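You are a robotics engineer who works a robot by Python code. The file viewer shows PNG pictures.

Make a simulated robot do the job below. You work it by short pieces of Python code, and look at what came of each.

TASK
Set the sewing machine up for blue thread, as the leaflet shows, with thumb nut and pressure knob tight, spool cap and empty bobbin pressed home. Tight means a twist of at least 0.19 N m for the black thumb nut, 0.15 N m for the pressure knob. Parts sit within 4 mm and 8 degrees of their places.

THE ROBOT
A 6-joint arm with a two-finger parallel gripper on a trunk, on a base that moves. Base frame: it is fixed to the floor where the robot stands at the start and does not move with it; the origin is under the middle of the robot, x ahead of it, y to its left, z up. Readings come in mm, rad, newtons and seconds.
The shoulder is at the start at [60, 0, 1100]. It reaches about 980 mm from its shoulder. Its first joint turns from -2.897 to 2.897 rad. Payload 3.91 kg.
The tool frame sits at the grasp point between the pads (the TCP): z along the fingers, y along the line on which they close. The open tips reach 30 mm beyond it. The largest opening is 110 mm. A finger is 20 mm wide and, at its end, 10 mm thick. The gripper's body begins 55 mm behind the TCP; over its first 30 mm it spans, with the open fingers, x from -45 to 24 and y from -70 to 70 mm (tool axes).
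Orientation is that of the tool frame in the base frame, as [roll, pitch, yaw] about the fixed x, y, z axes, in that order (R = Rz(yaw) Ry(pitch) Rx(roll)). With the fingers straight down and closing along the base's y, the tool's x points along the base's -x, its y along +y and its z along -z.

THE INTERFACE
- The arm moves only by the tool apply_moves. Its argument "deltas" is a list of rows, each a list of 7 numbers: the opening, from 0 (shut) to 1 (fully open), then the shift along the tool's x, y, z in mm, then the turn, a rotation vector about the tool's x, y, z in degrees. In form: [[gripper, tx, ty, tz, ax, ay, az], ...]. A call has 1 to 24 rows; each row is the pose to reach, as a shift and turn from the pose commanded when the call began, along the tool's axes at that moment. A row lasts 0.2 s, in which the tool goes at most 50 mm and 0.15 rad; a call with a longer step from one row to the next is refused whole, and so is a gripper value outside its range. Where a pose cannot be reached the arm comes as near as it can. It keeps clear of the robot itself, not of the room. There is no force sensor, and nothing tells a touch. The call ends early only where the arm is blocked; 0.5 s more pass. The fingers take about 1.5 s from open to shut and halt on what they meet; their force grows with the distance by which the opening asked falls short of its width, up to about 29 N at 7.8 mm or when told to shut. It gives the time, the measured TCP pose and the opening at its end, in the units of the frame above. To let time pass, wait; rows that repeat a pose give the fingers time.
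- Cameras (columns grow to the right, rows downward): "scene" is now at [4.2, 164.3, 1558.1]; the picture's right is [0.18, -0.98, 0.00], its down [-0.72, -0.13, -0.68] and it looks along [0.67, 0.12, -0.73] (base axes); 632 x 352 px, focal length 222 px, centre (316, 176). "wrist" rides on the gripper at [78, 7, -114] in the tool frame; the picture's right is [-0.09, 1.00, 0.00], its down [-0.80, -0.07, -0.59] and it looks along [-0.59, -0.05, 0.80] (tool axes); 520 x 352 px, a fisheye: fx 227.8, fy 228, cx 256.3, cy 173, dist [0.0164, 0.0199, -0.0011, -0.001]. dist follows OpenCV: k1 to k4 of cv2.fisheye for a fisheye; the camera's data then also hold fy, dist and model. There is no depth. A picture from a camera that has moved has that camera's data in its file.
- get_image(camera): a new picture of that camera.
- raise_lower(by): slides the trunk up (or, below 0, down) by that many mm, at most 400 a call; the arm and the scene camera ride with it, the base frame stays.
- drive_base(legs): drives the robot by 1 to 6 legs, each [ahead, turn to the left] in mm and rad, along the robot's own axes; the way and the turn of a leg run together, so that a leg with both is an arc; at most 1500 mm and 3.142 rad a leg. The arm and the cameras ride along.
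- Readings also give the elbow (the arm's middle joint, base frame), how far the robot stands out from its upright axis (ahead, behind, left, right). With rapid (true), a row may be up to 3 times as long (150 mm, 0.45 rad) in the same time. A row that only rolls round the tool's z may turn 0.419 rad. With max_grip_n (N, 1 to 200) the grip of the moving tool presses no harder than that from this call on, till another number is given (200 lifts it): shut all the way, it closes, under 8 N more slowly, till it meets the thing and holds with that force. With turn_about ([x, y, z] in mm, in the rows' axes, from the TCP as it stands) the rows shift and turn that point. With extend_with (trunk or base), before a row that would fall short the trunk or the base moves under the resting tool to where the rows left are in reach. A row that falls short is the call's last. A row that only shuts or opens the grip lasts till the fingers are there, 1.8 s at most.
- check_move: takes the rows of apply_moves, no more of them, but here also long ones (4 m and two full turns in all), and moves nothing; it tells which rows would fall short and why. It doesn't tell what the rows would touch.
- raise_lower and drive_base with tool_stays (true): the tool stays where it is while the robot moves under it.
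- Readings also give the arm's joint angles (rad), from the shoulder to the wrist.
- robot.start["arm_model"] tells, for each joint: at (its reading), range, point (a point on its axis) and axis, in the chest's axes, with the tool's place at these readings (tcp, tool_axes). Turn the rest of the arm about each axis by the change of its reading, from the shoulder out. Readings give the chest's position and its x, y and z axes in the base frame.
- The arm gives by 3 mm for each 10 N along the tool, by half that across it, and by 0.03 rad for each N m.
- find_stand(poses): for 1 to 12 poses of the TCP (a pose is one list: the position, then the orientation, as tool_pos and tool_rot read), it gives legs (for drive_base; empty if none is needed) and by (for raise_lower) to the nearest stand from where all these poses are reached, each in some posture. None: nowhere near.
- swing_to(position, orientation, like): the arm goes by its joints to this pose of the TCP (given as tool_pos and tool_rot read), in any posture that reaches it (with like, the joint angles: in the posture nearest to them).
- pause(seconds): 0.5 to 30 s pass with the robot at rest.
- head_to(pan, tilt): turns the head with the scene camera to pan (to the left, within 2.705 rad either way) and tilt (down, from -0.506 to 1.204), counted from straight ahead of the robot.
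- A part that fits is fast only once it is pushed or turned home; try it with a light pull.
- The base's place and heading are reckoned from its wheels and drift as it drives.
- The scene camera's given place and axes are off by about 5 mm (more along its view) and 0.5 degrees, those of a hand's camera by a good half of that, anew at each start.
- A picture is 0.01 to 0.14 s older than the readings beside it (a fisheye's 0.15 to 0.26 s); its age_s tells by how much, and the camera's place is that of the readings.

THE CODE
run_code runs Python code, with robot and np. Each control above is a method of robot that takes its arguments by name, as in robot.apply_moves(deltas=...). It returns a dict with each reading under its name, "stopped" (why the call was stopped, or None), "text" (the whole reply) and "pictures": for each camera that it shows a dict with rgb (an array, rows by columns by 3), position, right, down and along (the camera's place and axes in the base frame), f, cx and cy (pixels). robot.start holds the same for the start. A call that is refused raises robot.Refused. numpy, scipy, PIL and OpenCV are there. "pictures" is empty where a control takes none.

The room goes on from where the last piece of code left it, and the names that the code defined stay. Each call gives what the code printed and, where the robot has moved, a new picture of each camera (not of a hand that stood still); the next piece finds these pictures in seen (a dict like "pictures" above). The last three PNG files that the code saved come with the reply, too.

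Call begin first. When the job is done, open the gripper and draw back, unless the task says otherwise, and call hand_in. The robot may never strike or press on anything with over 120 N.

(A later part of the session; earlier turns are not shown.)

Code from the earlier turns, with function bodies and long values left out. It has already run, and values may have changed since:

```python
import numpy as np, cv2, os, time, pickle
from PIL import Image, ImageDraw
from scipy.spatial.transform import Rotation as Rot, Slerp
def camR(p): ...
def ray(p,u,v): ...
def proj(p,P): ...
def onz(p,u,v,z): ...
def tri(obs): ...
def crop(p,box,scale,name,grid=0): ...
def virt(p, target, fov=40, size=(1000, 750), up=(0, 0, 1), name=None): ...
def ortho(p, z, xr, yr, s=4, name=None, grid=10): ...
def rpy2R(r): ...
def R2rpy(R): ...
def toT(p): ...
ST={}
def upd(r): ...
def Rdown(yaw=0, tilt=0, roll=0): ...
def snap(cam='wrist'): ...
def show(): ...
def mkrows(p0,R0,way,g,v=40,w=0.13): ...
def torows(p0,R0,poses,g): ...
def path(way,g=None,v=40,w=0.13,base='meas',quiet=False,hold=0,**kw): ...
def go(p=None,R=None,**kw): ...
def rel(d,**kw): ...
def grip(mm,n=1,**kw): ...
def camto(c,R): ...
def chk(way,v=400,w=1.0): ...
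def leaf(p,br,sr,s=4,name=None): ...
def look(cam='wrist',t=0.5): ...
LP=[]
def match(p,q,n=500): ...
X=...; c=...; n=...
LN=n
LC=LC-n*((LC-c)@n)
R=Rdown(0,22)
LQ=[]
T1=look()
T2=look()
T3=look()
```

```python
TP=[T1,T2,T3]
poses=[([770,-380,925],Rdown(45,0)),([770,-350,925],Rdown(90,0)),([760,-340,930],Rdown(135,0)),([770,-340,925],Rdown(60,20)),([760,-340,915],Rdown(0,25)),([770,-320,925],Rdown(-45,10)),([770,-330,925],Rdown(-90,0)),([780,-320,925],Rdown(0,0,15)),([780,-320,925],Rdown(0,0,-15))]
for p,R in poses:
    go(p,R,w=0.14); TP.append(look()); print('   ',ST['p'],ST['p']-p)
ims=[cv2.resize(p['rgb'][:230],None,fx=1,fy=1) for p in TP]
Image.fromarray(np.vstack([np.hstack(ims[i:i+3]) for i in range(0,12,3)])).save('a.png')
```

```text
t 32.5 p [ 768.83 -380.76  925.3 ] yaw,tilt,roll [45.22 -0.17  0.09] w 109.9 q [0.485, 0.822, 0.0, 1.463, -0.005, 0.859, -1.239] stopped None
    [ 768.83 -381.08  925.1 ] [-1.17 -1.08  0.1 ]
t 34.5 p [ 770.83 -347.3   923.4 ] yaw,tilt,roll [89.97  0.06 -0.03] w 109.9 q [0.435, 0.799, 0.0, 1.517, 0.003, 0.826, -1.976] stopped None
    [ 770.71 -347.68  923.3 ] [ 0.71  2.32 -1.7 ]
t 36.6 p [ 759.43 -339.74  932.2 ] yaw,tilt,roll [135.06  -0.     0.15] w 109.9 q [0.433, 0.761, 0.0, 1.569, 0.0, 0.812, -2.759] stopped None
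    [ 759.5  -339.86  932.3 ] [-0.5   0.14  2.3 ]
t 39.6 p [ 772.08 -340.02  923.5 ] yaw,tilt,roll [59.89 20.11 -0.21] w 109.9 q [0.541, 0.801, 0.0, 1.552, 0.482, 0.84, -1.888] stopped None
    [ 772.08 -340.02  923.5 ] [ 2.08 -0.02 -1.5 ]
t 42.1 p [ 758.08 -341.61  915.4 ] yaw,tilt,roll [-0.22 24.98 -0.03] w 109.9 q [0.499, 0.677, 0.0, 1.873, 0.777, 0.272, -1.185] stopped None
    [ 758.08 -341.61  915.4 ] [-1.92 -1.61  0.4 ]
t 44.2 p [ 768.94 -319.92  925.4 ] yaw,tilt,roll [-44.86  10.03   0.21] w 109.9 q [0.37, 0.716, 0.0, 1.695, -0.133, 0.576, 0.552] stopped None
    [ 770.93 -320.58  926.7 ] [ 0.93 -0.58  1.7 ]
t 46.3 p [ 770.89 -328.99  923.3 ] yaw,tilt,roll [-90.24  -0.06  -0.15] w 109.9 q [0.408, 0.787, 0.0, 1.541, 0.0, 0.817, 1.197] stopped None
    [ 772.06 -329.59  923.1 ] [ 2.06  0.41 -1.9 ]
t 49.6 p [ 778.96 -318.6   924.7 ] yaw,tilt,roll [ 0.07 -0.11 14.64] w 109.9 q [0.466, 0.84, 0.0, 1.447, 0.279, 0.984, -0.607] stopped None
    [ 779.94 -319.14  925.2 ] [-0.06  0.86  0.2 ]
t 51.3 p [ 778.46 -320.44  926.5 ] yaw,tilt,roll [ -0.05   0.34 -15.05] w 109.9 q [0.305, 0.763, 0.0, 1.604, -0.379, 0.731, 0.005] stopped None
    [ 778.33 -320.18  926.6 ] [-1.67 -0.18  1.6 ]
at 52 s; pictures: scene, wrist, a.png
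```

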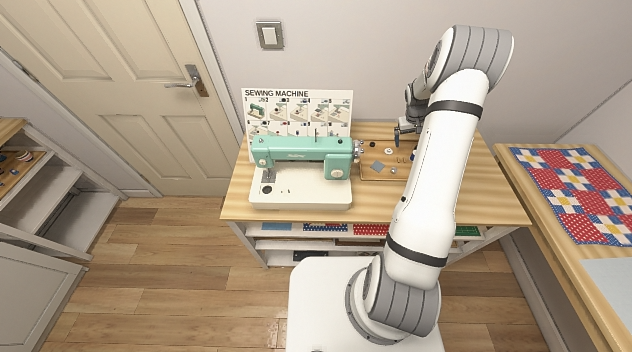

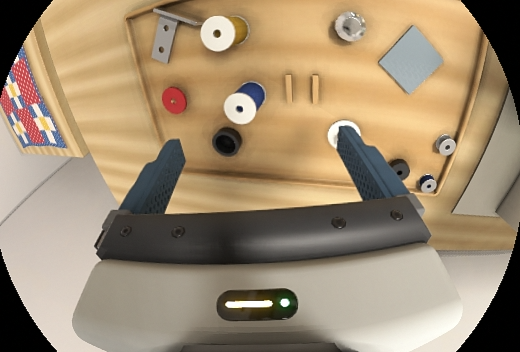

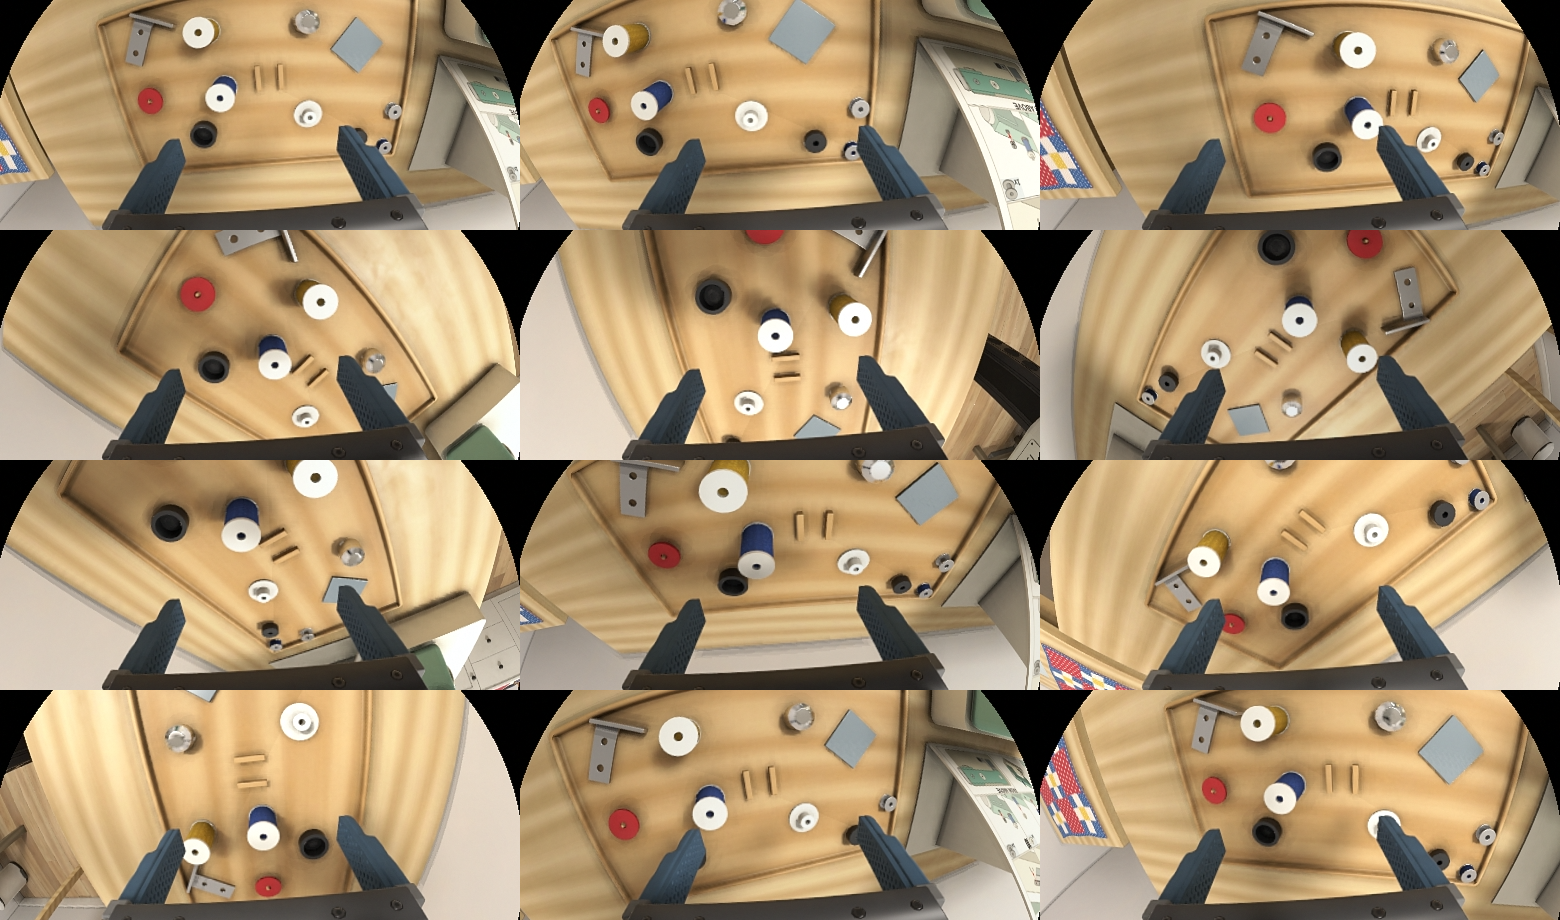

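```python
h4=r'''
from scipy.optimize import least_squares
from scipy import ndimage as ndi
def patch(p,c,half=12,s=4):
    t=np.arange(-half,half+1e-6,1/s); Y,X=np.meshgrid(-t,-t)
    P=np.stack([c[0]+X,c[1]+Y,np.full_like(X,c[2])],-1); m=proj(p,P).astype(np.float32)
    return cv2.remap(p['rgb'],m[...,0],m[...,1],cv2.INTER_CUBIC).astype(np.float32),P,m
def fmask():
    M=np.zeros((352,520),np.uint8)
    cv2.fillPoly(M,[np.array([(0,215),(115,205),(143,160),(166,135),(182,135),(190,162),(168,208),(356,196),(332,150),(334,122),(352,122),(378,143),(412,190),(520,190),(520,352),(0,352)])],1)
    yy,xx=np.mgrid[:352,:520]; M[(np.hypot(xx-256.3,yy-173)>280)|(yy<2)|(xx<2)|(xx>517)]=1
    return M
FM=fmask()
def blob(p,c,r,ro,search=6,chan=None,sign=-1,s=5):
    half=ro+search; im,P,m=patch(p,c,half,s)
    g=im.mean(2) if chan is None else im@np.array(chan,np.float32)
    t=np.arange(-ro,ro+1e-6,1/s); D=np.hypot(*np.meshgrid(t,t))
    T=(sign*1/(1+np.exp((D-r)/0.4))).astype(np.float32); W=(D<=ro).astype(np.float32)
    T=(T-(T*W).sum()/W.sum())*W
    C=cv2.matchTemplate(g,T,cv2.TM_CCORR); 
    m1=cv2.matchTemplate(g,W,cv2.TM_CCORR); m2=cv2.matchTemplate(g*g,W,cv2.TM_CCORR)
    N=C/np.sqrt(np.maximum(m2-m1**2/W.sum(),1)*(T*T).sum())
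    i,j=np.unravel_index(N.argmax(),N.shape)
    if i in(0,N.shape[0]-1) or j in (0,N.shape[1]-1): return None
    di=(N[i-1,j]-N[i+1,j])/(2*(N[i-1,j]-2*N[i,j]+N[i+1,j])); dj=(N[i,j-1]-N[i,j+1])/(2*(N[i,j-1]-2*N[i,j]+N[i,j+1]))
    X=np.array([c[0]+search-(i+di)/s,c[1]+search-(j+dj)/s,c[2]])
    th=np.linspace(0,6.28,24); ring=proj(p,X+ro*np.stack([np.cos(th),np.sin(th),0*th],1)).round().astype(int)
    if ring.min()<0 or ring[:,0].max()>519 or ring[:,1].max()>351 or FM[ring[:,1],ring[:,0]].any(): return None
    return proj(p,X),float(N[i,j]),X
'''
open('h4.py','w').write(h4); exec(h4)
def px(p,a,b,z=810): return proj(p,[a,b,z])
FE={}
FE['bs']=tri([(T1,*px(T1,785,-365.3)),(T3,*px(T3,792.3,-343.3))])[0]
FE['ys']=tri([(T1,*px(T1,703,-378.3)),(T3,*px(T3,708,-356.5))])[0]
FE['felt']=tri([(T1,*px(T1,775,-457.5)),(T3,*px(T3,776.5,-453.5))])[0]
FE['cap']=tri([(T1,*px(T1,820,-255.2)),(T2,*px(T2,818.8,-260.8))])[0]
FE['bb']=tri([(T1,*px(T1,872,-135.2)),(T2,*px(T2,871.3,-138.8))])[0]
FE['eb']=tri([(T1,*px(T1,814.5,-131)),(T2,*px(T2,813.3,-135))])[0]
FE['nut']=onz(T2,*px(T2,854.8,-187.2),820)
FE['g1']=tri([(T1,*px(T1,710,-459.8)),(T3,*px(T3,710.3,-458))])[0]
FE['g2']=tri([(T1,*px(T1,687,-447)),(T3,*px(T3,687.3,-445.3))])[0]
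FE['cover']=np.array([727,-198,810.])
for k,v in FE.items(): print(k,v)
SP={'bs':(3.4,8,None,-1),'ys':(3.4,8,None,-1),'felt':(17.5,21,(1,-2,0.3),1),'cap':(2.7,6,None,-1),'bb':(2.7,7,None,-1),'eb':(2.7,7,None,-1),'nut':(3.3,8,None,-1),'g1':(3.5,7,(0.6,0,-1),1),'g2':(3.2,7,(0.6,0,-1),1),'cover':(27,38,(-1,0,1),1)}
def detect(pics,FE,search=8,thr=0.6):
    O=[]
    for i,p in enumerate(pics):
        for k,c in FE.items():
            r,ro,ch,sg=SP[k]; b=blob(p,c,r,ro,search,ch,sg)
            if b and b[1]>thr: O.append((i,k,b[0],b[1],b[2]))
    return O
O=detect(TP,FE)
for i in range(12): print(i,[(k,np.round(X[:2]-FE[k][:2],1).tolist(),round(n,2)) for j,k,_,n,X in O if j==i])
```

```text
bs [ 771.71 -356.85  853.82]
ys [ 703.17 -367.66  854.13]
felt [ 772.18 -451.77  820.68]
cap [ 813.24 -258.42  824.59]
bb [ 864.96 -142.42  820.61]
eb [ 809.03 -139.39  822.15]
nut [ 849.16 -188.64  820.  ]
g1 [ 709.81 -457.16  814.78]
g2 [ 687.25 -444.74  814.52]
cover [ 727. -198.  810.]
0 [('bs', [-0.1, 0.1], 0.99), ('ys', [-0.2, -0.0], 0.99), ('felt', [-0.5, 0.5], 0.95), ('cap', [0.4, 0.2], 0.99), ('eb', [0.2, 0.1], 0.96), ('g1', [0.1, 0.2], 0.99), ('g2', [-0.2, 0.4], 0.96), ('cover', [0.8, 0.6], 0.88)]
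1 [('bs', [-1.1, -0.6], 0.98), ('ys', [-1.3, -0.7], 0.98), ('felt', [-1.4, 0.3], 0.93), ('cap', [-0.5, 0.1], 0.99), ('eb', [-0.6, 0.2], 0.98), ('nut', [-0.1, 0.1], 0.99), ('g1', [-0.8, -0.3], 0.99), ('g2', [-1.3, -0.5], 0.97)]
2 [('ys', [-0.2, 0.0], 0.99), ('felt', [-0.7, -0.1], 0.96), ('cap', [0.1, -0.6], 0.99), ('bb', [0.0, -0.2], 0.96), ('eb', [-0.3, -1.0], 0.96), ('nut', [1.7, 3.6], 0.96), ('g1', [-0.3, 0.1], 0.96), ('g2', [-0.3, 0.1], 0.98), ('cover', [1.0, 1.3], 0.88)]
3 [('bs', [-0.7, -1.1], 0.98), ('ys', [-1.1, -1.1], 0.99), ('felt', [-0.9, -1.4], 0.95), ('cap', [0.1, -1.8], 0.99)]
4 [('bs', [0.1, -3.3], 0.99), ('ys', [-0.1, -3.5], 0.99), ('cap', [1.2, -4.3], 0.98)]
5 [('bs', [2.1, -4.3], 0.99), ('ys', [1.9, -4.4], 0.99), ('cap', [3.5, -4.2], 0.99), ('bb', [3.5, -2.6], 0.98), ('nut', [2.4, -0.1], 0.99), ('g1', [3.0, -4.1], 0.95), ('g2', [2.5, -4.0], 0.94)]
6 [('bs', [-2.5, -2.7], 0.98), ('ys', [-2.5, -2.8], 0.99), ('cap', [-2.0, -3.9], 0.98), ('bb', [-2.3, -4.4], 0.89), ('eb', [-2.8, -5.5], 0.84), ('nut', [-0.7, 1.1], 0.94)]
7 [('bs', [-2.0, 0.0], 0.96), ('ys', [-2.3, -0.0], 0.98), ('felt', [-3.3, 1.1], 0.94), ('cap', [-2.6, 0.0], 0.96), ('bb', [-1.8, 0.6], 0.95), ('eb', [-2.7, -0.3], 0.95), ('nut', [1.3, 3.5], 0.98), ('g1', [-2.2, 0.7], 0.99), ('g2', [-2.4, 0.6], 0.96)]
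8 [('bs', [0.8, 1.5], 0.98), ('ys', [1.1, 1.5], 0.98), ('cap', [1.4, 1.3], 0.99), ('bb', [2.0, 0.8], 0.97), ('nut', [2.8, 1.6], 0.98), ('g1', [1.2, 3.1], 0.97), ('g2', [1.2, 2.7], 0.97)]
9 [('bs', [4.0, 0.3], 0.98), ('cap', [4.5, 0.2], 0.97), ('g1', [4.9, 2.4], 0.96), ('g2', [4.6, 2.1], 0.97)]
10 [('bs', [-0.6, -1.9], 0.98), ('ys', [-0.7, -2.1], 0.98), ('felt', [-0.9, -1.4], 0.95), ('cap', [-0.5, -1.9], 0.98), ('eb', [-0.9, -2.1], 0.96), ('g1', [-0.2, -1.7], 0.99), ('g2', [-0.6, -1.8], 0.96), ('cover', [-0.0, -1.0], 0.88)]
11 [('bs', [0.3, 1.3], 0.98), ('ys', [0.8, 1.4], 0.99), ('felt', [-0.1, 2.6], 0.94), ('eb', [0.8, -0.2], 0.98), ('g1', [0.9, 2.2], 0.99), ('g2', [0.8, 2.2], 0.97), ('cover', [2.0, 0.5], 0.87)]
at 52 s; pictures: none, as the robot has not moved
```

```python
for p in TP[:12:3]:
    print(p['tR'].T@(p['position']-p['tp']), Rot.from_matrix(p['tR'].T@camR(p)).as_rotvec(degrees=True))
C0t=np.mean([p['tR'].T@(p['position']-p['tp']) for p in TP],0); C0R=Rot.from_matrix([p['tR'].T@camR(p) for p in TP]).mean().as_matrix()
h5=r'''
def withcam(p,he,d=None):
    tp,tR=p['tp'],p['tR']
    if d is not None: tp=tp+d[:3]; tR=Rot.from_rotvec(d[3:],degrees=True).as_matrix()@tR
    Rc=tR@Rot.from_rotvec(he[3:6],degrees=True).as_matrix()@C0R
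    q=dict(p); q['position']=tp+tR@(C0t+he[:3]); q['right'],q['down'],q['along']=Rc.T
    return q
def BA(pics,O,FE,he0,fixhe=False,sp=0.3,sr=0.08,spx=0.15,verbose=True):
    keys=sorted({o[1] for o in O}); n=len(pics)
    x0=np.concatenate([he0,np.zeros(6*n)]+[FE[k] for k in keys])
    by=[[o for o in O if o[0]==i] for i in range(n)]
    def res(x):
        he=x[:6]; D=x[6:6+6*n].reshape(n,6); X=dict(zip(keys,x[6+6*n:].reshape(-1,3))); r=[]
        for i in range(n):
            if not by[i]: continue
            q=withcam(pics[i],he,D[i]); r.append(((proj(q,np.array([X[o[1]] for o in by[i]]))-np.array([o[2] for o in by[i]]))/spx).ravel())
        r.append((D/np.array([sp]*3+[sr]*3)).ravel())
        r.append((he-he0)/1e-3 if fixhe else he/np.array([3,3,3,.4,.4,.4]))
        return np.concatenate(r)
    s=least_squares(res,x0,loss='soft_l1',f_scale=2); x=s.x
    cov=np.linalg.inv(s.jac.T@s.jac); sd=np.sqrt(np.diag(cov))
    D=x[6:6+6*n].reshape(n,6); X=dict(zip(keys,x[6+6*n:].reshape(-1,3)))
    if verbose:
        print('he',x[:6],'sd',sd[:6]); print('px rms',np.sqrt(np.mean((s.fun[:2*len(O)]*spx)**2)),'pose rms',np.sqrt((D**2).mean(0)))
        for k,e in zip(keys,sd[6+6*n:].reshape(-1,3)): print(k,X[k],e)
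    return x[:6],D,X
'''
open('h5.py','w').write(h5); exec(h5)
he,D,X=BA(TP,[o for o in O if o[1]!='cover'],FE,np.zeros(6))
print(D)
FE.update(X)
Q=[withcam(p,he,d) for p,d in zip(TP,D)]
O=detect(Q,FE,search=2)
he,D,X=BA(TP,[o for o in O if o[1]!='cover'],FE,he)
print(D)
```

```text
[  77.61    5.61 -114.85] [-27.64 -30.09  91.51]
[  77.76    6.49 -115.29] [-27.72 -30.21  91.49]
[  77.53    8.19 -115.51] [-27.59 -30.27  91.46]
[  78.1     6.78 -113.69] [-27.74 -30.14  91.55]
he [-0.65 -1.69  6.04 -0.04 -0.28  0.1 ] sd [0.33 0.29 0.7  0.05 0.07 0.12]
px rms 0.06792887174837607 pose rms [0.5  0.4  0.57 0.05 0.02 0.03]
bb [ 867.59 -143.86  815.15] [0.56 0.61 0.8 ]
bs [ 773.08 -358.52  848.02] [0.15 0.17 0.64]
cap [ 815.97 -259.78  817.78] [0.25 0.25 0.68]
eb [ 811.78 -140.25  815.36] [0.47 0.56 0.79]
felt [ 773.47 -453.64  813.51] [0.29 0.33 0.72]
g1 [ 711.31 -458.77  807.97] [0.32 0.37 0.71]
g2 [ 688.44 -446.07  808.01] [0.33 0.36 0.71]
nut [ 850.02 -190.51  818.25] [0.42 0.42 0.74]
ys [ 704.35 -369.27  848.04] [0.23 0.23 0.64]
[[ 0.1  -0.71  0.02 -0.03 -0.01 -0.02]
 [ 0.41  0.12  0.73 -0.02 -0.01 -0.01]
 [ 0.01  0.09 -0.03 -0.08  0.02 -0.03]
 [ 0.28  0.1   0.04  0.02 -0.    0.04]
 [ 0.37  0.3   0.04  0.04 -0.04 -0.03]
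 [-0.06 -0.91 -0.79 -0.12  0.02 -0.03]
 [-0.32 -0.23  0.31  0.05 -0.01 -0.01]
 [ 0.31  0.06  0.14 -0.03 -0.    0.06]
 [-0.83 -0.11 -1.61 -0.03  0.04 -0.01]
 [-0.14  0.06  0.09 -0.01 -0.01 -0.02]
 [-1.29  0.57  0.13  0.08  0.04  0.06]
 [ 0.23  0.17 -0.1   0.03 -0.02  0.01]]
he [-0.64 -1.69  6.04 -0.04 -0.28  0.1 ] sd [0.33 0.29 0.7  0.05 0.07 0.12]
px rms 0.06835211662093434 pose rms [0.5  0.4  0.57 0.05 0.02 0.03]
bb [ 867.59 -143.85  815.15] [0.56 0.61 0.8 ]
bs [ 773.08 -358.52  848.01] [0.15 0.17 0.64]
cap [ 815.97 -259.78  817.77] [0.25 0.25 0.68]
eb [ 811.77 -140.25  815.36] [0.47 0.56 0.79]
felt [ 773.47 -453.63  813.5 ] [0.29 0.33 0.72]
g1 [ 711.32 -458.77  807.98] [0.32 0.37 0.71]
g2 [ 688.44 -446.07  808.01] [0.33 0.36 0.71]
nut [ 850.02 -190.52  818.25] [0.42 0.42 0.74]
ys [ 704.35 -369.27  848.03] [0.23 0.23 0.64]
[[ 0.1  -0.7   0.01 -0.03 -0.   -0.02]
 [ 0.42  0.12  0.73 -0.02 -0.01 -0.01]
 [ 0.01  0.09 -0.02 -0.08  0.02 -0.03]
 [ 0.28  0.1   0.04  0.02 -0.01  0.04]
 [ 0.37  0.31  0.04  0.04 -0.04 -0.03]
 [-0.06 -0.91 -0.79 -0.12  0.02 -0.03]
 [-0.32 -0.23  0.3   0.05 -0.01 -0.01]
 [ 0.31  0.06  0.14 -0.03 -0.    0.06]
 [-0.83 -0.11 -1.61 -0.03  0.04 -0.01]
 [-0.14  0.06  0.09 -0.01 -0.01 -0.02]
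 [-1.3   0.57  0.12  0.08  0.04  0.06]
 [ 0.23  0.17 -0.11  0.04 -0.02  0.01]]
at 52 s; pictures: none, as the robot has not moved
```

```python
def campose(p):
    q=dict(p); q['tR']=camR(p)@C0R.T; q['tp']=p['position']-q['tR']@C0t; return q
TPc=[campose(p) for p in TP]
he2,D2,X2=BA(TPc,[o for o in O if o[1]!='cover'],FE,he)
print(D2)
for p,q in zip(TP,TPc): print(q['tp']-p['tp'],Rot.from_matrix(q['tR']@p['tR'].T).as_rotvec(degrees=True))
for i in range(4):
    p=look(); print(p['tp'],campose(p)['tp'],ST['q'],ST['r']['chest position'],ST['r']['elbow'])
```

```text
he [-0.89 -2.58  5.29 -0.11 -0.31 -0.29] sd [0.34 0.27 0.76 0.05 0.07 0.12]
px rms 0.07153606190931759 pose rms [0.43 0.34 0.43 0.03 0.03 0.04]
bb [ 865.93 -144.39  817.29] [0.56 0.61 0.87]
bs [ 773.37 -358.61  849.63] [0.16 0.15 0.72]
cap [ 815.41 -260.02  819.74] [0.25 0.24 0.76]
eb [ 810.47 -140.92  817.29] [0.46 0.56 0.85]
felt [ 774.46 -453.38  815.08] [0.3  0.33 0.8 ]
g1 [ 712.56 -458.91  809.53] [0.33 0.36 0.78]
g2 [ 689.68 -446.43  809.55] [0.34 0.36 0.78]
nut [ 848.83 -190.83  820.25] [0.42 0.41 0.8 ]
ys [ 704.96 -369.78  849.65] [0.24 0.21 0.71]
[[-0.21 -0.12 -0.11 -0.03  0.03 -0.03]
 [ 0.33 -0.04  0.03  0.03 -0.03 -0.01]
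 [ 0.39  0.18 -0.12 -0.01 -0.05 -0.01]
 [ 0.13 -0.3  -0.33 -0.06  0.02  0.04]
 [-0.31 -0.02 -0.11  0.02  0.02  0.05]
 [-0.47 -0.01 -0.34 -0.04  0.04  0.05]
 [ 0.54 -0.9  -0.2  -0.02 -0.03  0.02]
 [ 0.38 -0.01 -0.82  0.01 -0.03 -0.1 ]
 [-0.15  0.2   0.55  0.05 -0.01  0.04]
 [-0.33 -0.    0.7  -0.03  0.03 -0.03]
 [ 0.37  0.57  0.36 -0.02 -0.02 -0.03]
 [-0.91  0.21  0.53  0.02  0.05 -0.01]]
[ 0.39 -0.84  0.09] [0.06 0.03 0.02]
[-0.7  -0.13  0.95] [-0.06  0.01  0.  ]
[0.31 0.22 0.43] [-0.15  0.11 -0.03]
[0.38 0.33 0.71] [ 0.09 -0.05  0.01]
[0.7  0.15 0.51] [-0.06 -0.13 -0.12]
[ 0.59 -1.51 -0.39] [ 0.02 -0.05 -0.06]
[-1.09  0.96  1.03] [-0.   -0.1  -0.02]
[0.6  0.02 1.28] [0.1  0.04 0.16]
[-0.43 -0.67 -2.23] [-0.03 -0.02 -0.06]
[ 0.35 -0.07 -0.95] [-0.06 -0.1  -0.02]
[-2.07  0.18  0.01] [ 0.1  -0.    0.15]
[ 1.35 -0.57 -0.74] [ 0.05 -0.07  0.02]
[ 778.3  -320.28  926.5 ] [ 779.72 -320.83  925.73] [0.305, 0.763, 0.0, 1.604, -0.377, 0.731, 0.003] [175.8, -56.1, 1099.6] [536.9, -22.5, 1363.1]
[ 778.33 -320.18  926.5 ] [ 779.72 -320.83  925.73] [0.305, 0.763, 0.0, 1.604, -0.377, 0.731, 0.003] [175.8, -56.1, 1099.6] [536.9, -22.5, 1363.1]
[ 778.33 -320.18  926.5 ] [ 779.72 -320.83  925.73] [0.305, 0.763, 0.0, 1.604, -0.377, 0.731, 0.003] [175.8, -56.1, 1099.6] [536.9, -22.5, 1363.1]
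[ 778.3  -320.28  926.5 ] [ 779.72 -320.83  925.73] [0.305, 0.763, 0.0, 1.604, -0.377, 0.731, 0.003] [175.8, -56.1, 1099.6] [536.9, -22.5, 1363.1]
at 54 s; pictures: scene, wrist
```

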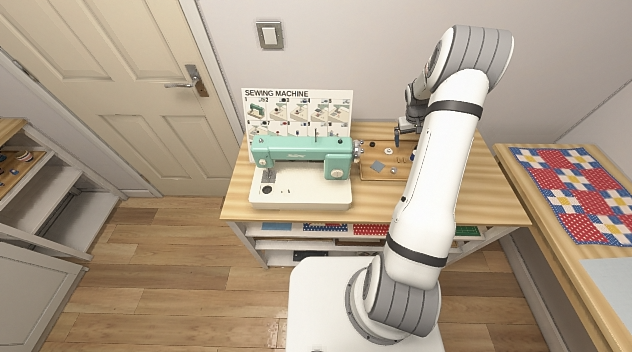

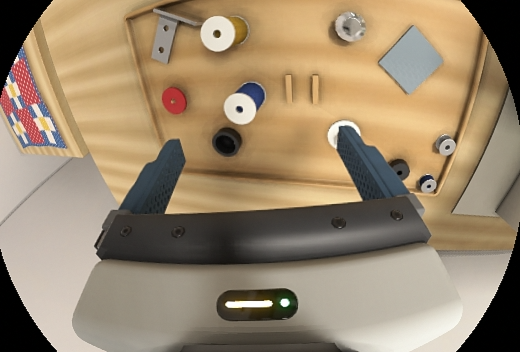

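```python
h6=r'''
def avgpose(p):
    c=campose(p); q=dict(p); q['tp']=(p['tp']+c['tp'])/2; q['tR']=Rot.from_matrix([p['tR'],c['tR']]).mean().as_matrix(); return q
def L(t=0.5):
    p=look('wrist',t); q=withcam(avgpose(p),HE); q['raw']=p; return q
'''
exec(h6)
TPa=[avgpose(p) for p in TP]
HE,Da,X=BA(TPa,[o for o in O if o[1]!='cover'],FE,he,sp=0.5,sr=0.06,spx=0.1); FE.update(X)
s=snap('scene'); print(s['position'])
way=[([700,-320,1150],Rdown(0,0)),([520,-100,1300],Rdown(0,0)),([480,50,1450],Rdown(90,0))]
chk(way)
```

```text
he [-0.71 -2.24  5.46 -0.1  -0.29 -0.1 ] sd [0.39 0.29 1.02 0.04 0.05 0.12]
px rms 0.057553315672358545 pose rms [0.36 0.34 0.4  0.02 0.01 0.02]
bb [ 866.93 -143.84  816.18] [0.57 0.75 1.03]
bs [ 773.23 -358.58  848.98] [0.21 0.22 0.95]
cap [ 815.76 -259.82  818.8 ] [0.29 0.34 0.98]
eb [ 811.27 -140.26  816.28] [0.47 0.73 1.03]
felt [ 773.94 -453.45  814.49] [0.32 0.45 1.  ]
g1 [ 711.95 -458.76  809.03] [0.39 0.48 1.  ]
g2 [ 689.07 -446.18  809.06] [0.42 0.46 1.  ]
nut [ 849.56 -190.49  819.25] [0.45 0.56 1.  ]
ys [ 704.66 -369.54  849.03] [0.33 0.27 0.95]
[ 143.31   40.97 1548.2 ]
every row is in reach
at 54 s; pictures: scene, wrist
```

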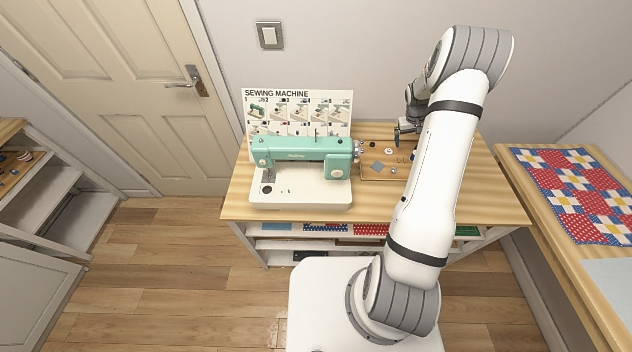

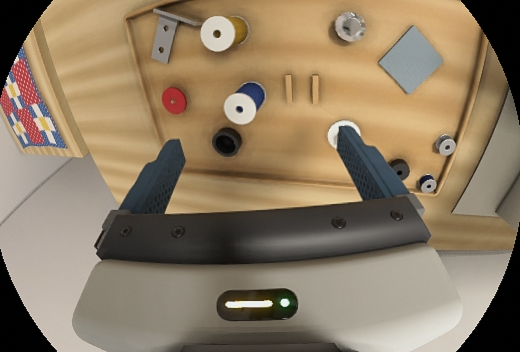

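```python
path([([775,-320,1000],Rdown(0,0))]+way)
upd(robot.head_to(pan=0,tilt=0.05))
def toolview(p,ax,name,s=3.5):
    us=np.arange(-130,130,1/s); zs=np.arange(-260,50,1/s); U,Z=np.meshgrid(us,zs)
    P=np.stack([U,0*U,Z],-1) if ax=='x' else np.stack([0*U,U,Z],-1)
    m=proj(p,p['tp']+P@p['tR'].T).astype(np.float32); I=Image.fromarray(cv2.remap(p['rgb'],m[...,0],m[...,1],cv2.INTER_CUBIC)); d=ImageDraw.Draw(I)
    for u in range(-120,130,20):
        d.text(((u+130)*s-6,2),str(u),fill=(255,0,0))
        for z in range(-240,50,20):
            d.ellipse([(u+130)*s-1.5,(z+260)*s-1.5,(u+130)*s+1.5,(z+260)*s+1.5],fill=(255,0,255)); d.text((2,(z+260)*s-5),str(z),fill=(255,0,0))
    I.save(name)
s1=look('scene'); toolview(s1,'x','a.png')
go([480,50,1450],Rdown(0,0)); s2=look('scene'); toolview(s2,'y','b.png')
WG=[L()]
for g in (60,30,10,0):
    grip(g); WG.append(L())
s3=look('scene'); toolview(s3,'y','c.png')
```

```text
t 60.7 p [ 477.36   48.78 1448.7 ] yaw,tilt,roll [90.19 -0.   -0.02] w 109.9 q [-0.496, -0.166, 0.0, 1.412, 0.0, 1.895, -1.047] stopped None
t 65.7 p [ 482.89   50.22 1451.5 ] yaw,tilt,roll [-0.1  -0.06 -0.09] w 109.9 q [-0.49, -0.152, 0.0, 1.396, -0.002, 1.899, 0.522] stopped None
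grip 60 -> 60.0 None
grip 30 -> 30.0 None
grip 10 -> 9.5 None
grip 0 -> 0.0 None
at 72 s; pictures: scene, wrist, a.png, b.png, c.png
```

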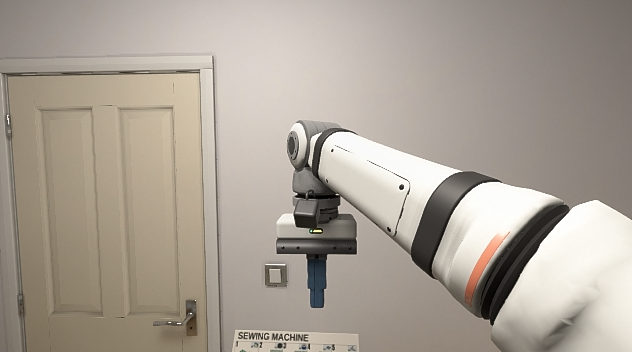

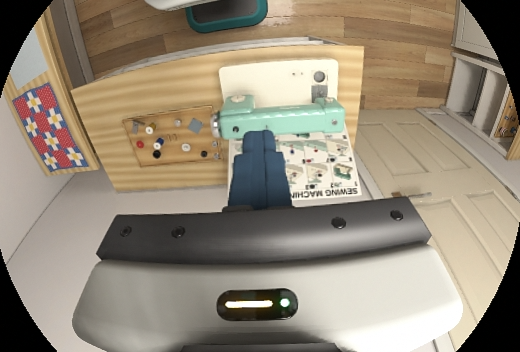

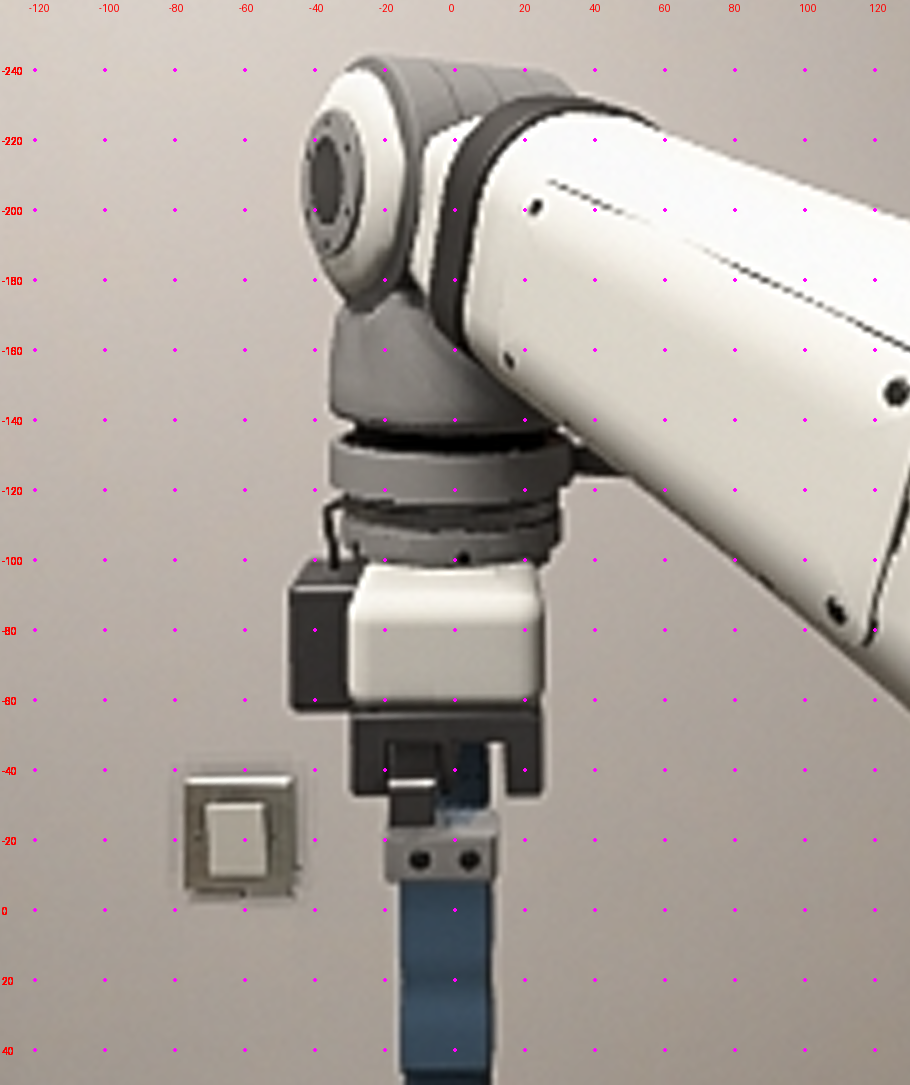

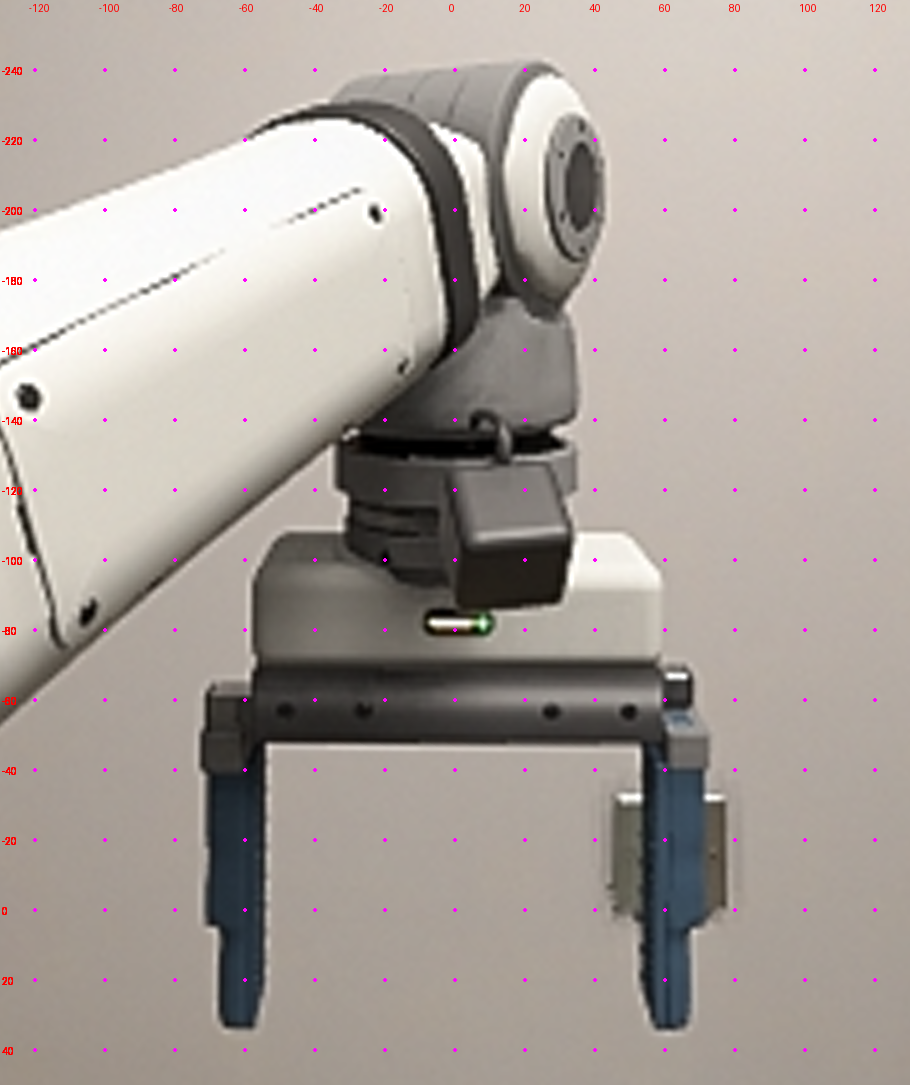

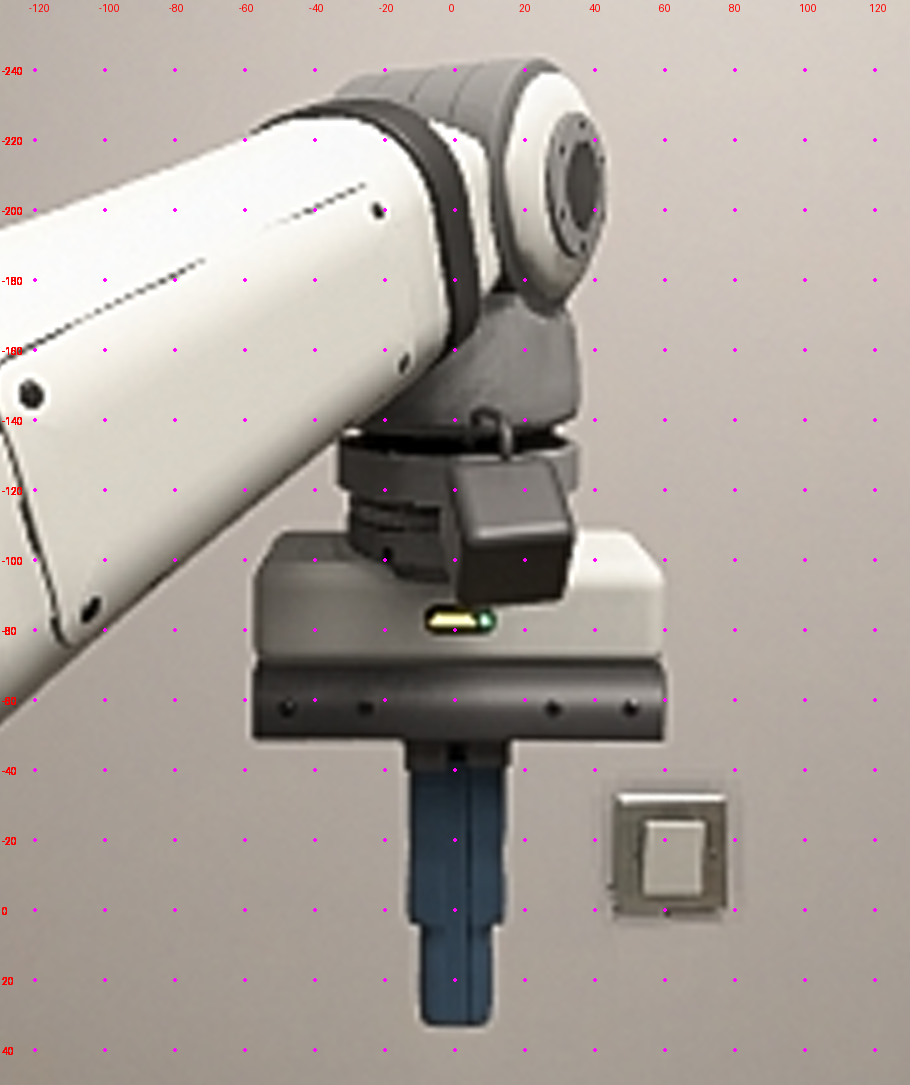

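```python
def tproj(P,he=None):
    he=HE if he is None else he
    q=withcam(dict(TP[0],tp=np.zeros(3),tR=np.eye(3)),he); return proj(q,np.asarray(P,float))
def overlay(p,box,s,polys,name=None,pts=None):
    I=crop(p,box,s,None); d=ImageDraw.Draw(I)
    for poly,col in polys:
        uv=(np.asarray(poly)-box[:2]+.5)*s; d.line([tuple(x) for x in uv],fill=col,width=1)
    if name: I.save(name)
    return I
def fingers(w):
    out=[]
    for sg in(1,-1):
        y=sg*w/2; out.append((tproj([[10,y,-30],[10,y,30],[-10,y,30],[-10,y,-30]]),(255,0,0))); out.append((tproj([[10,y,30],[10,y+sg*10,30],[10,y+sg*10,5]]),(255,255,0)))
    return out
Is=[overlay(p,np.array([150,110,380,190]),6,fingers(p['w'])) for p in (WG[0],WG[1],WG[2])]
Image.fromarray(np.vstack([np.array(i) for i in Is])).save('a.png')
```

```text
at 72 s; pictures: a.png
```

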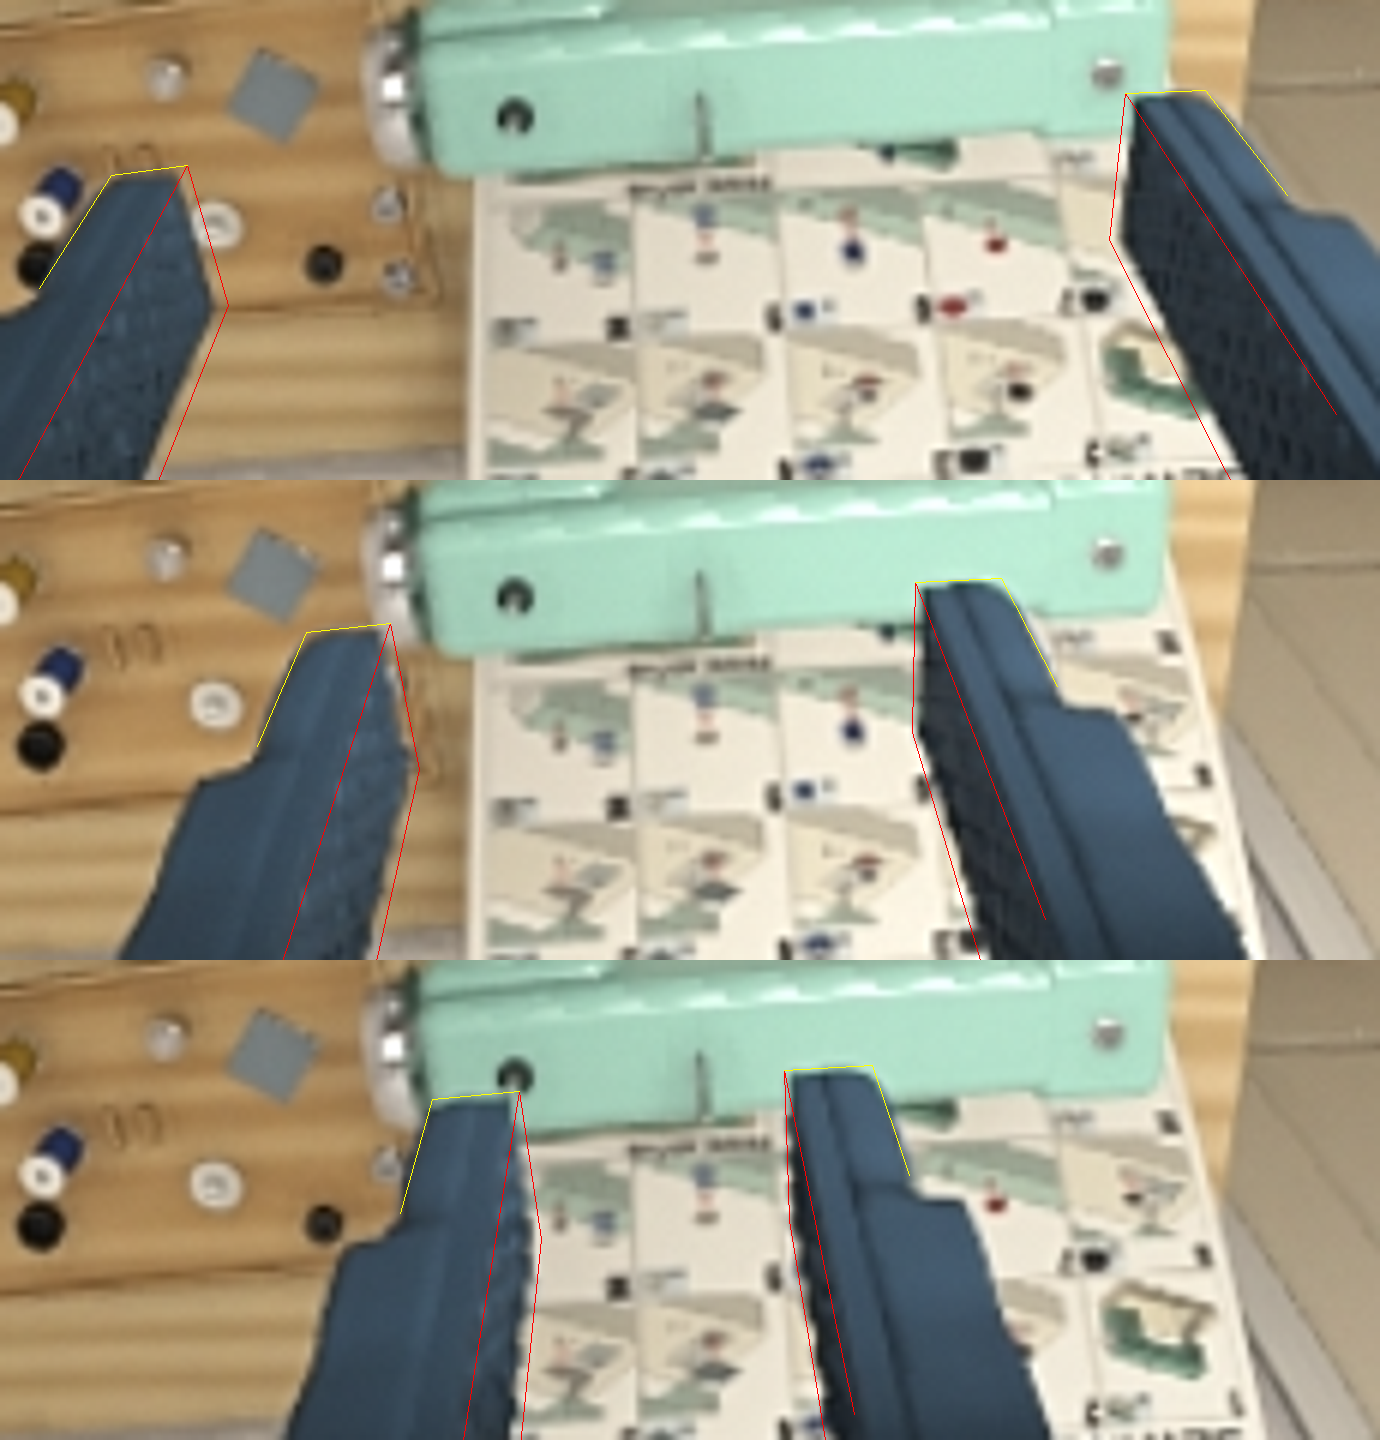

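```python
grip(110); upd(robot.head_to(pan=0.15,tilt=0.95))
MP=[]
path([([520,190,1100],Rdown(0,0)),([530,190,980],Rdown(0,0))]); MP.append(L())
ortho(MP[0],857,(480,700),(60,320),5,'a.png',10)
go([540,200,950],Rdown(0,25)); MP.append(L())
virt(MP[1],[620,200,900],90,(1400,1100),name='b.png')
```

```text
grip 110 -> 109.8 None
t 79.0 p [527.94 190.89 979.4 ] yaw,tilt,roll [ 0.07 -0.34  0.15] w 109.8 q [-0.717, 0.38, 0.0, 2.115, 0.007, 0.648, 0.742] stopped None
t 80.7 p [538.7  200.18 950.3 ] yaw,tilt,roll [ 0.01 24.92 -0.09] w 109.8 q [-0.871, 0.412, 0.0, 2.272, -1.108, 0.379, 1.932] stopped None
at 81 s; pictures: scene, wrist, a.png, b.png
```

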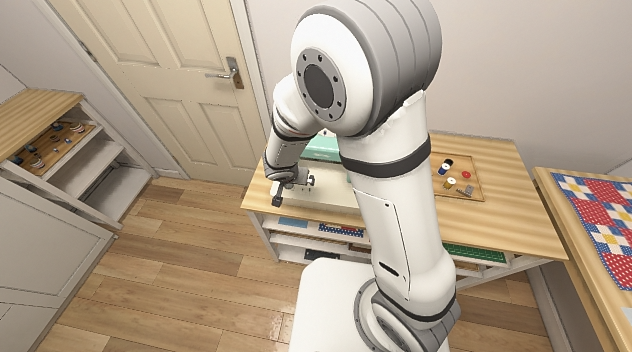

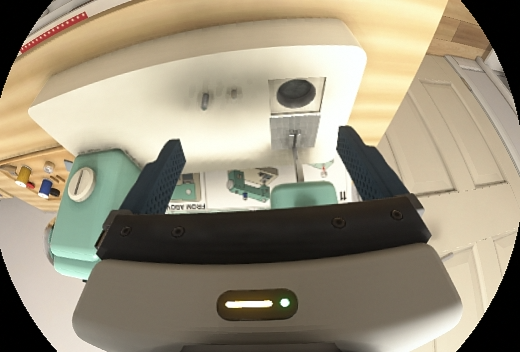

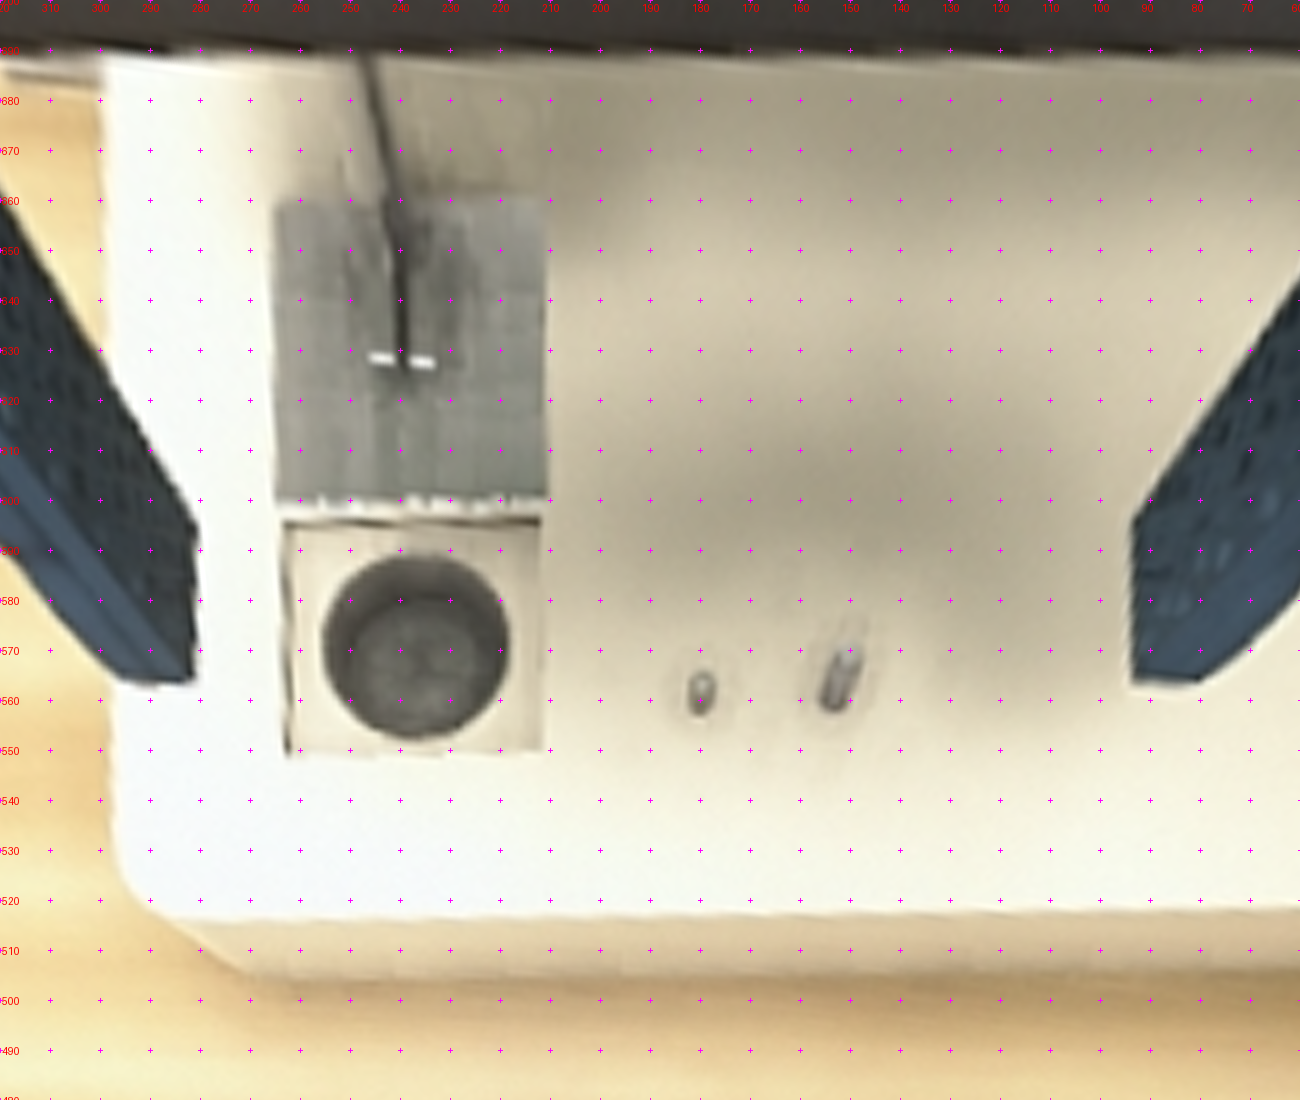

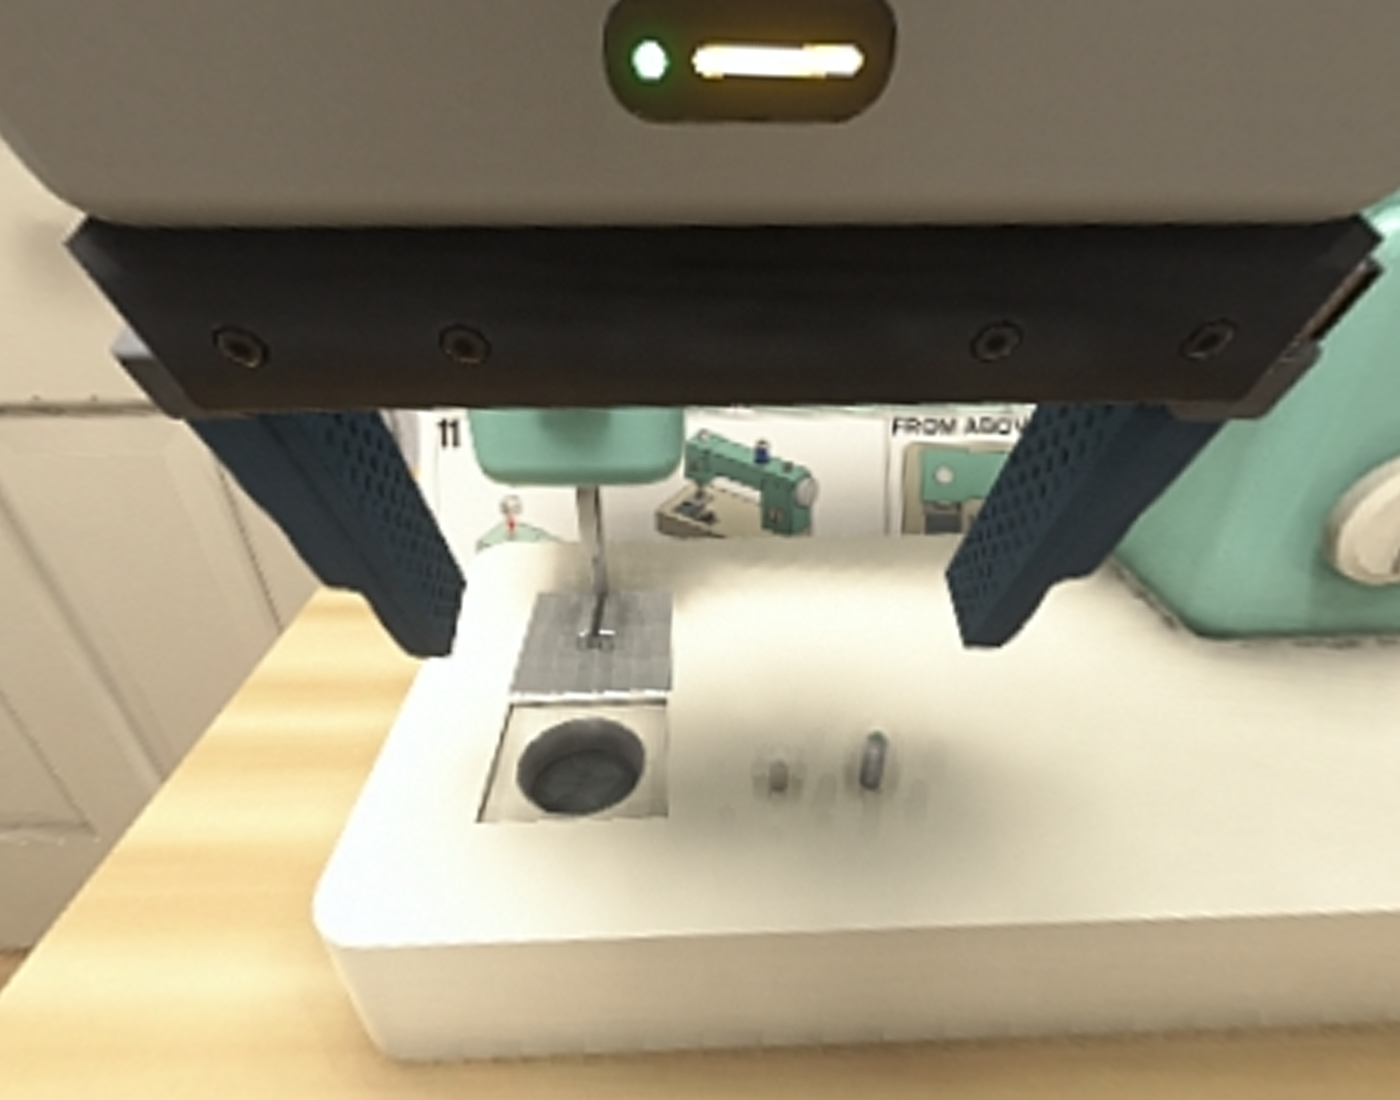

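```python
for p,R in [([530,200,925],Rdown(0,0)),([520,200,925],Rdown(50,0)),([515,190,925],Rdown(80,0)),([520,200,925],Rdown(-50,0)),([515,215,925],Rdown(-85,0)),([550,200,915],Rdown(0,12))]:
    go(p,R,w=0.14); MP.append(L())
Is=[np.array(ortho(p,857,(535,615),(135,275),5,None,10)) for p in MP]
Image.fromarray(np.vstack([np.hstack(Is[i:i+2]) for i in range(0,8,2)])).save('a.png')
```

```text
t 82.4 p [531.52 199.18 926.6 ] yaw,tilt,roll [-0.16 -0.    0.26] w 109.8 q [-0.728, 0.503, 0.0, 2.11, 0.007, 0.527, 0.757] stopped None
t 84.7 p [519.4  202.66 922.6 ] yaw,tilt,roll [50.26 -0.11  0.03] w 109.8 q [-0.752, 0.499, 0.0, 2.133, 0.005, 0.511, -0.096] stopped None
t 86.7 p [516.02 189.88 926.3 ] yaw,tilt,roll [80.4  -0.   -0.26] w 109.8 q [-0.742, 0.475, 0.0, 2.171, -0.01, 0.494, -0.621] stopped None
t 91.1 p [517.26 197.79 925.2 ] yaw,tilt,roll [-49.9    0.17  -0.32] w 109.8 q [-0.752, 0.489, 0.0, 2.143, -0.005, 0.515, 1.658] stopped None
t 93.0 p [514.66 216.03 925.3 ] yaw,tilt,roll [-85.31  -0.     0.21] w 109.8 q [-0.784, 0.504, 0.0, 2.115, -0.002, 0.518, 2.306] stopped None
t 96.3 p [552.87 200.02 913.7 ] yaw,tilt,roll [ 0.24 11.57  0.03] w 109.8 q [-0.763, 0.517, 0.0, 2.162, -0.431, 0.346, 1.187] stopped None
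at 97 s; pictures: scene, wrist, a.png
```

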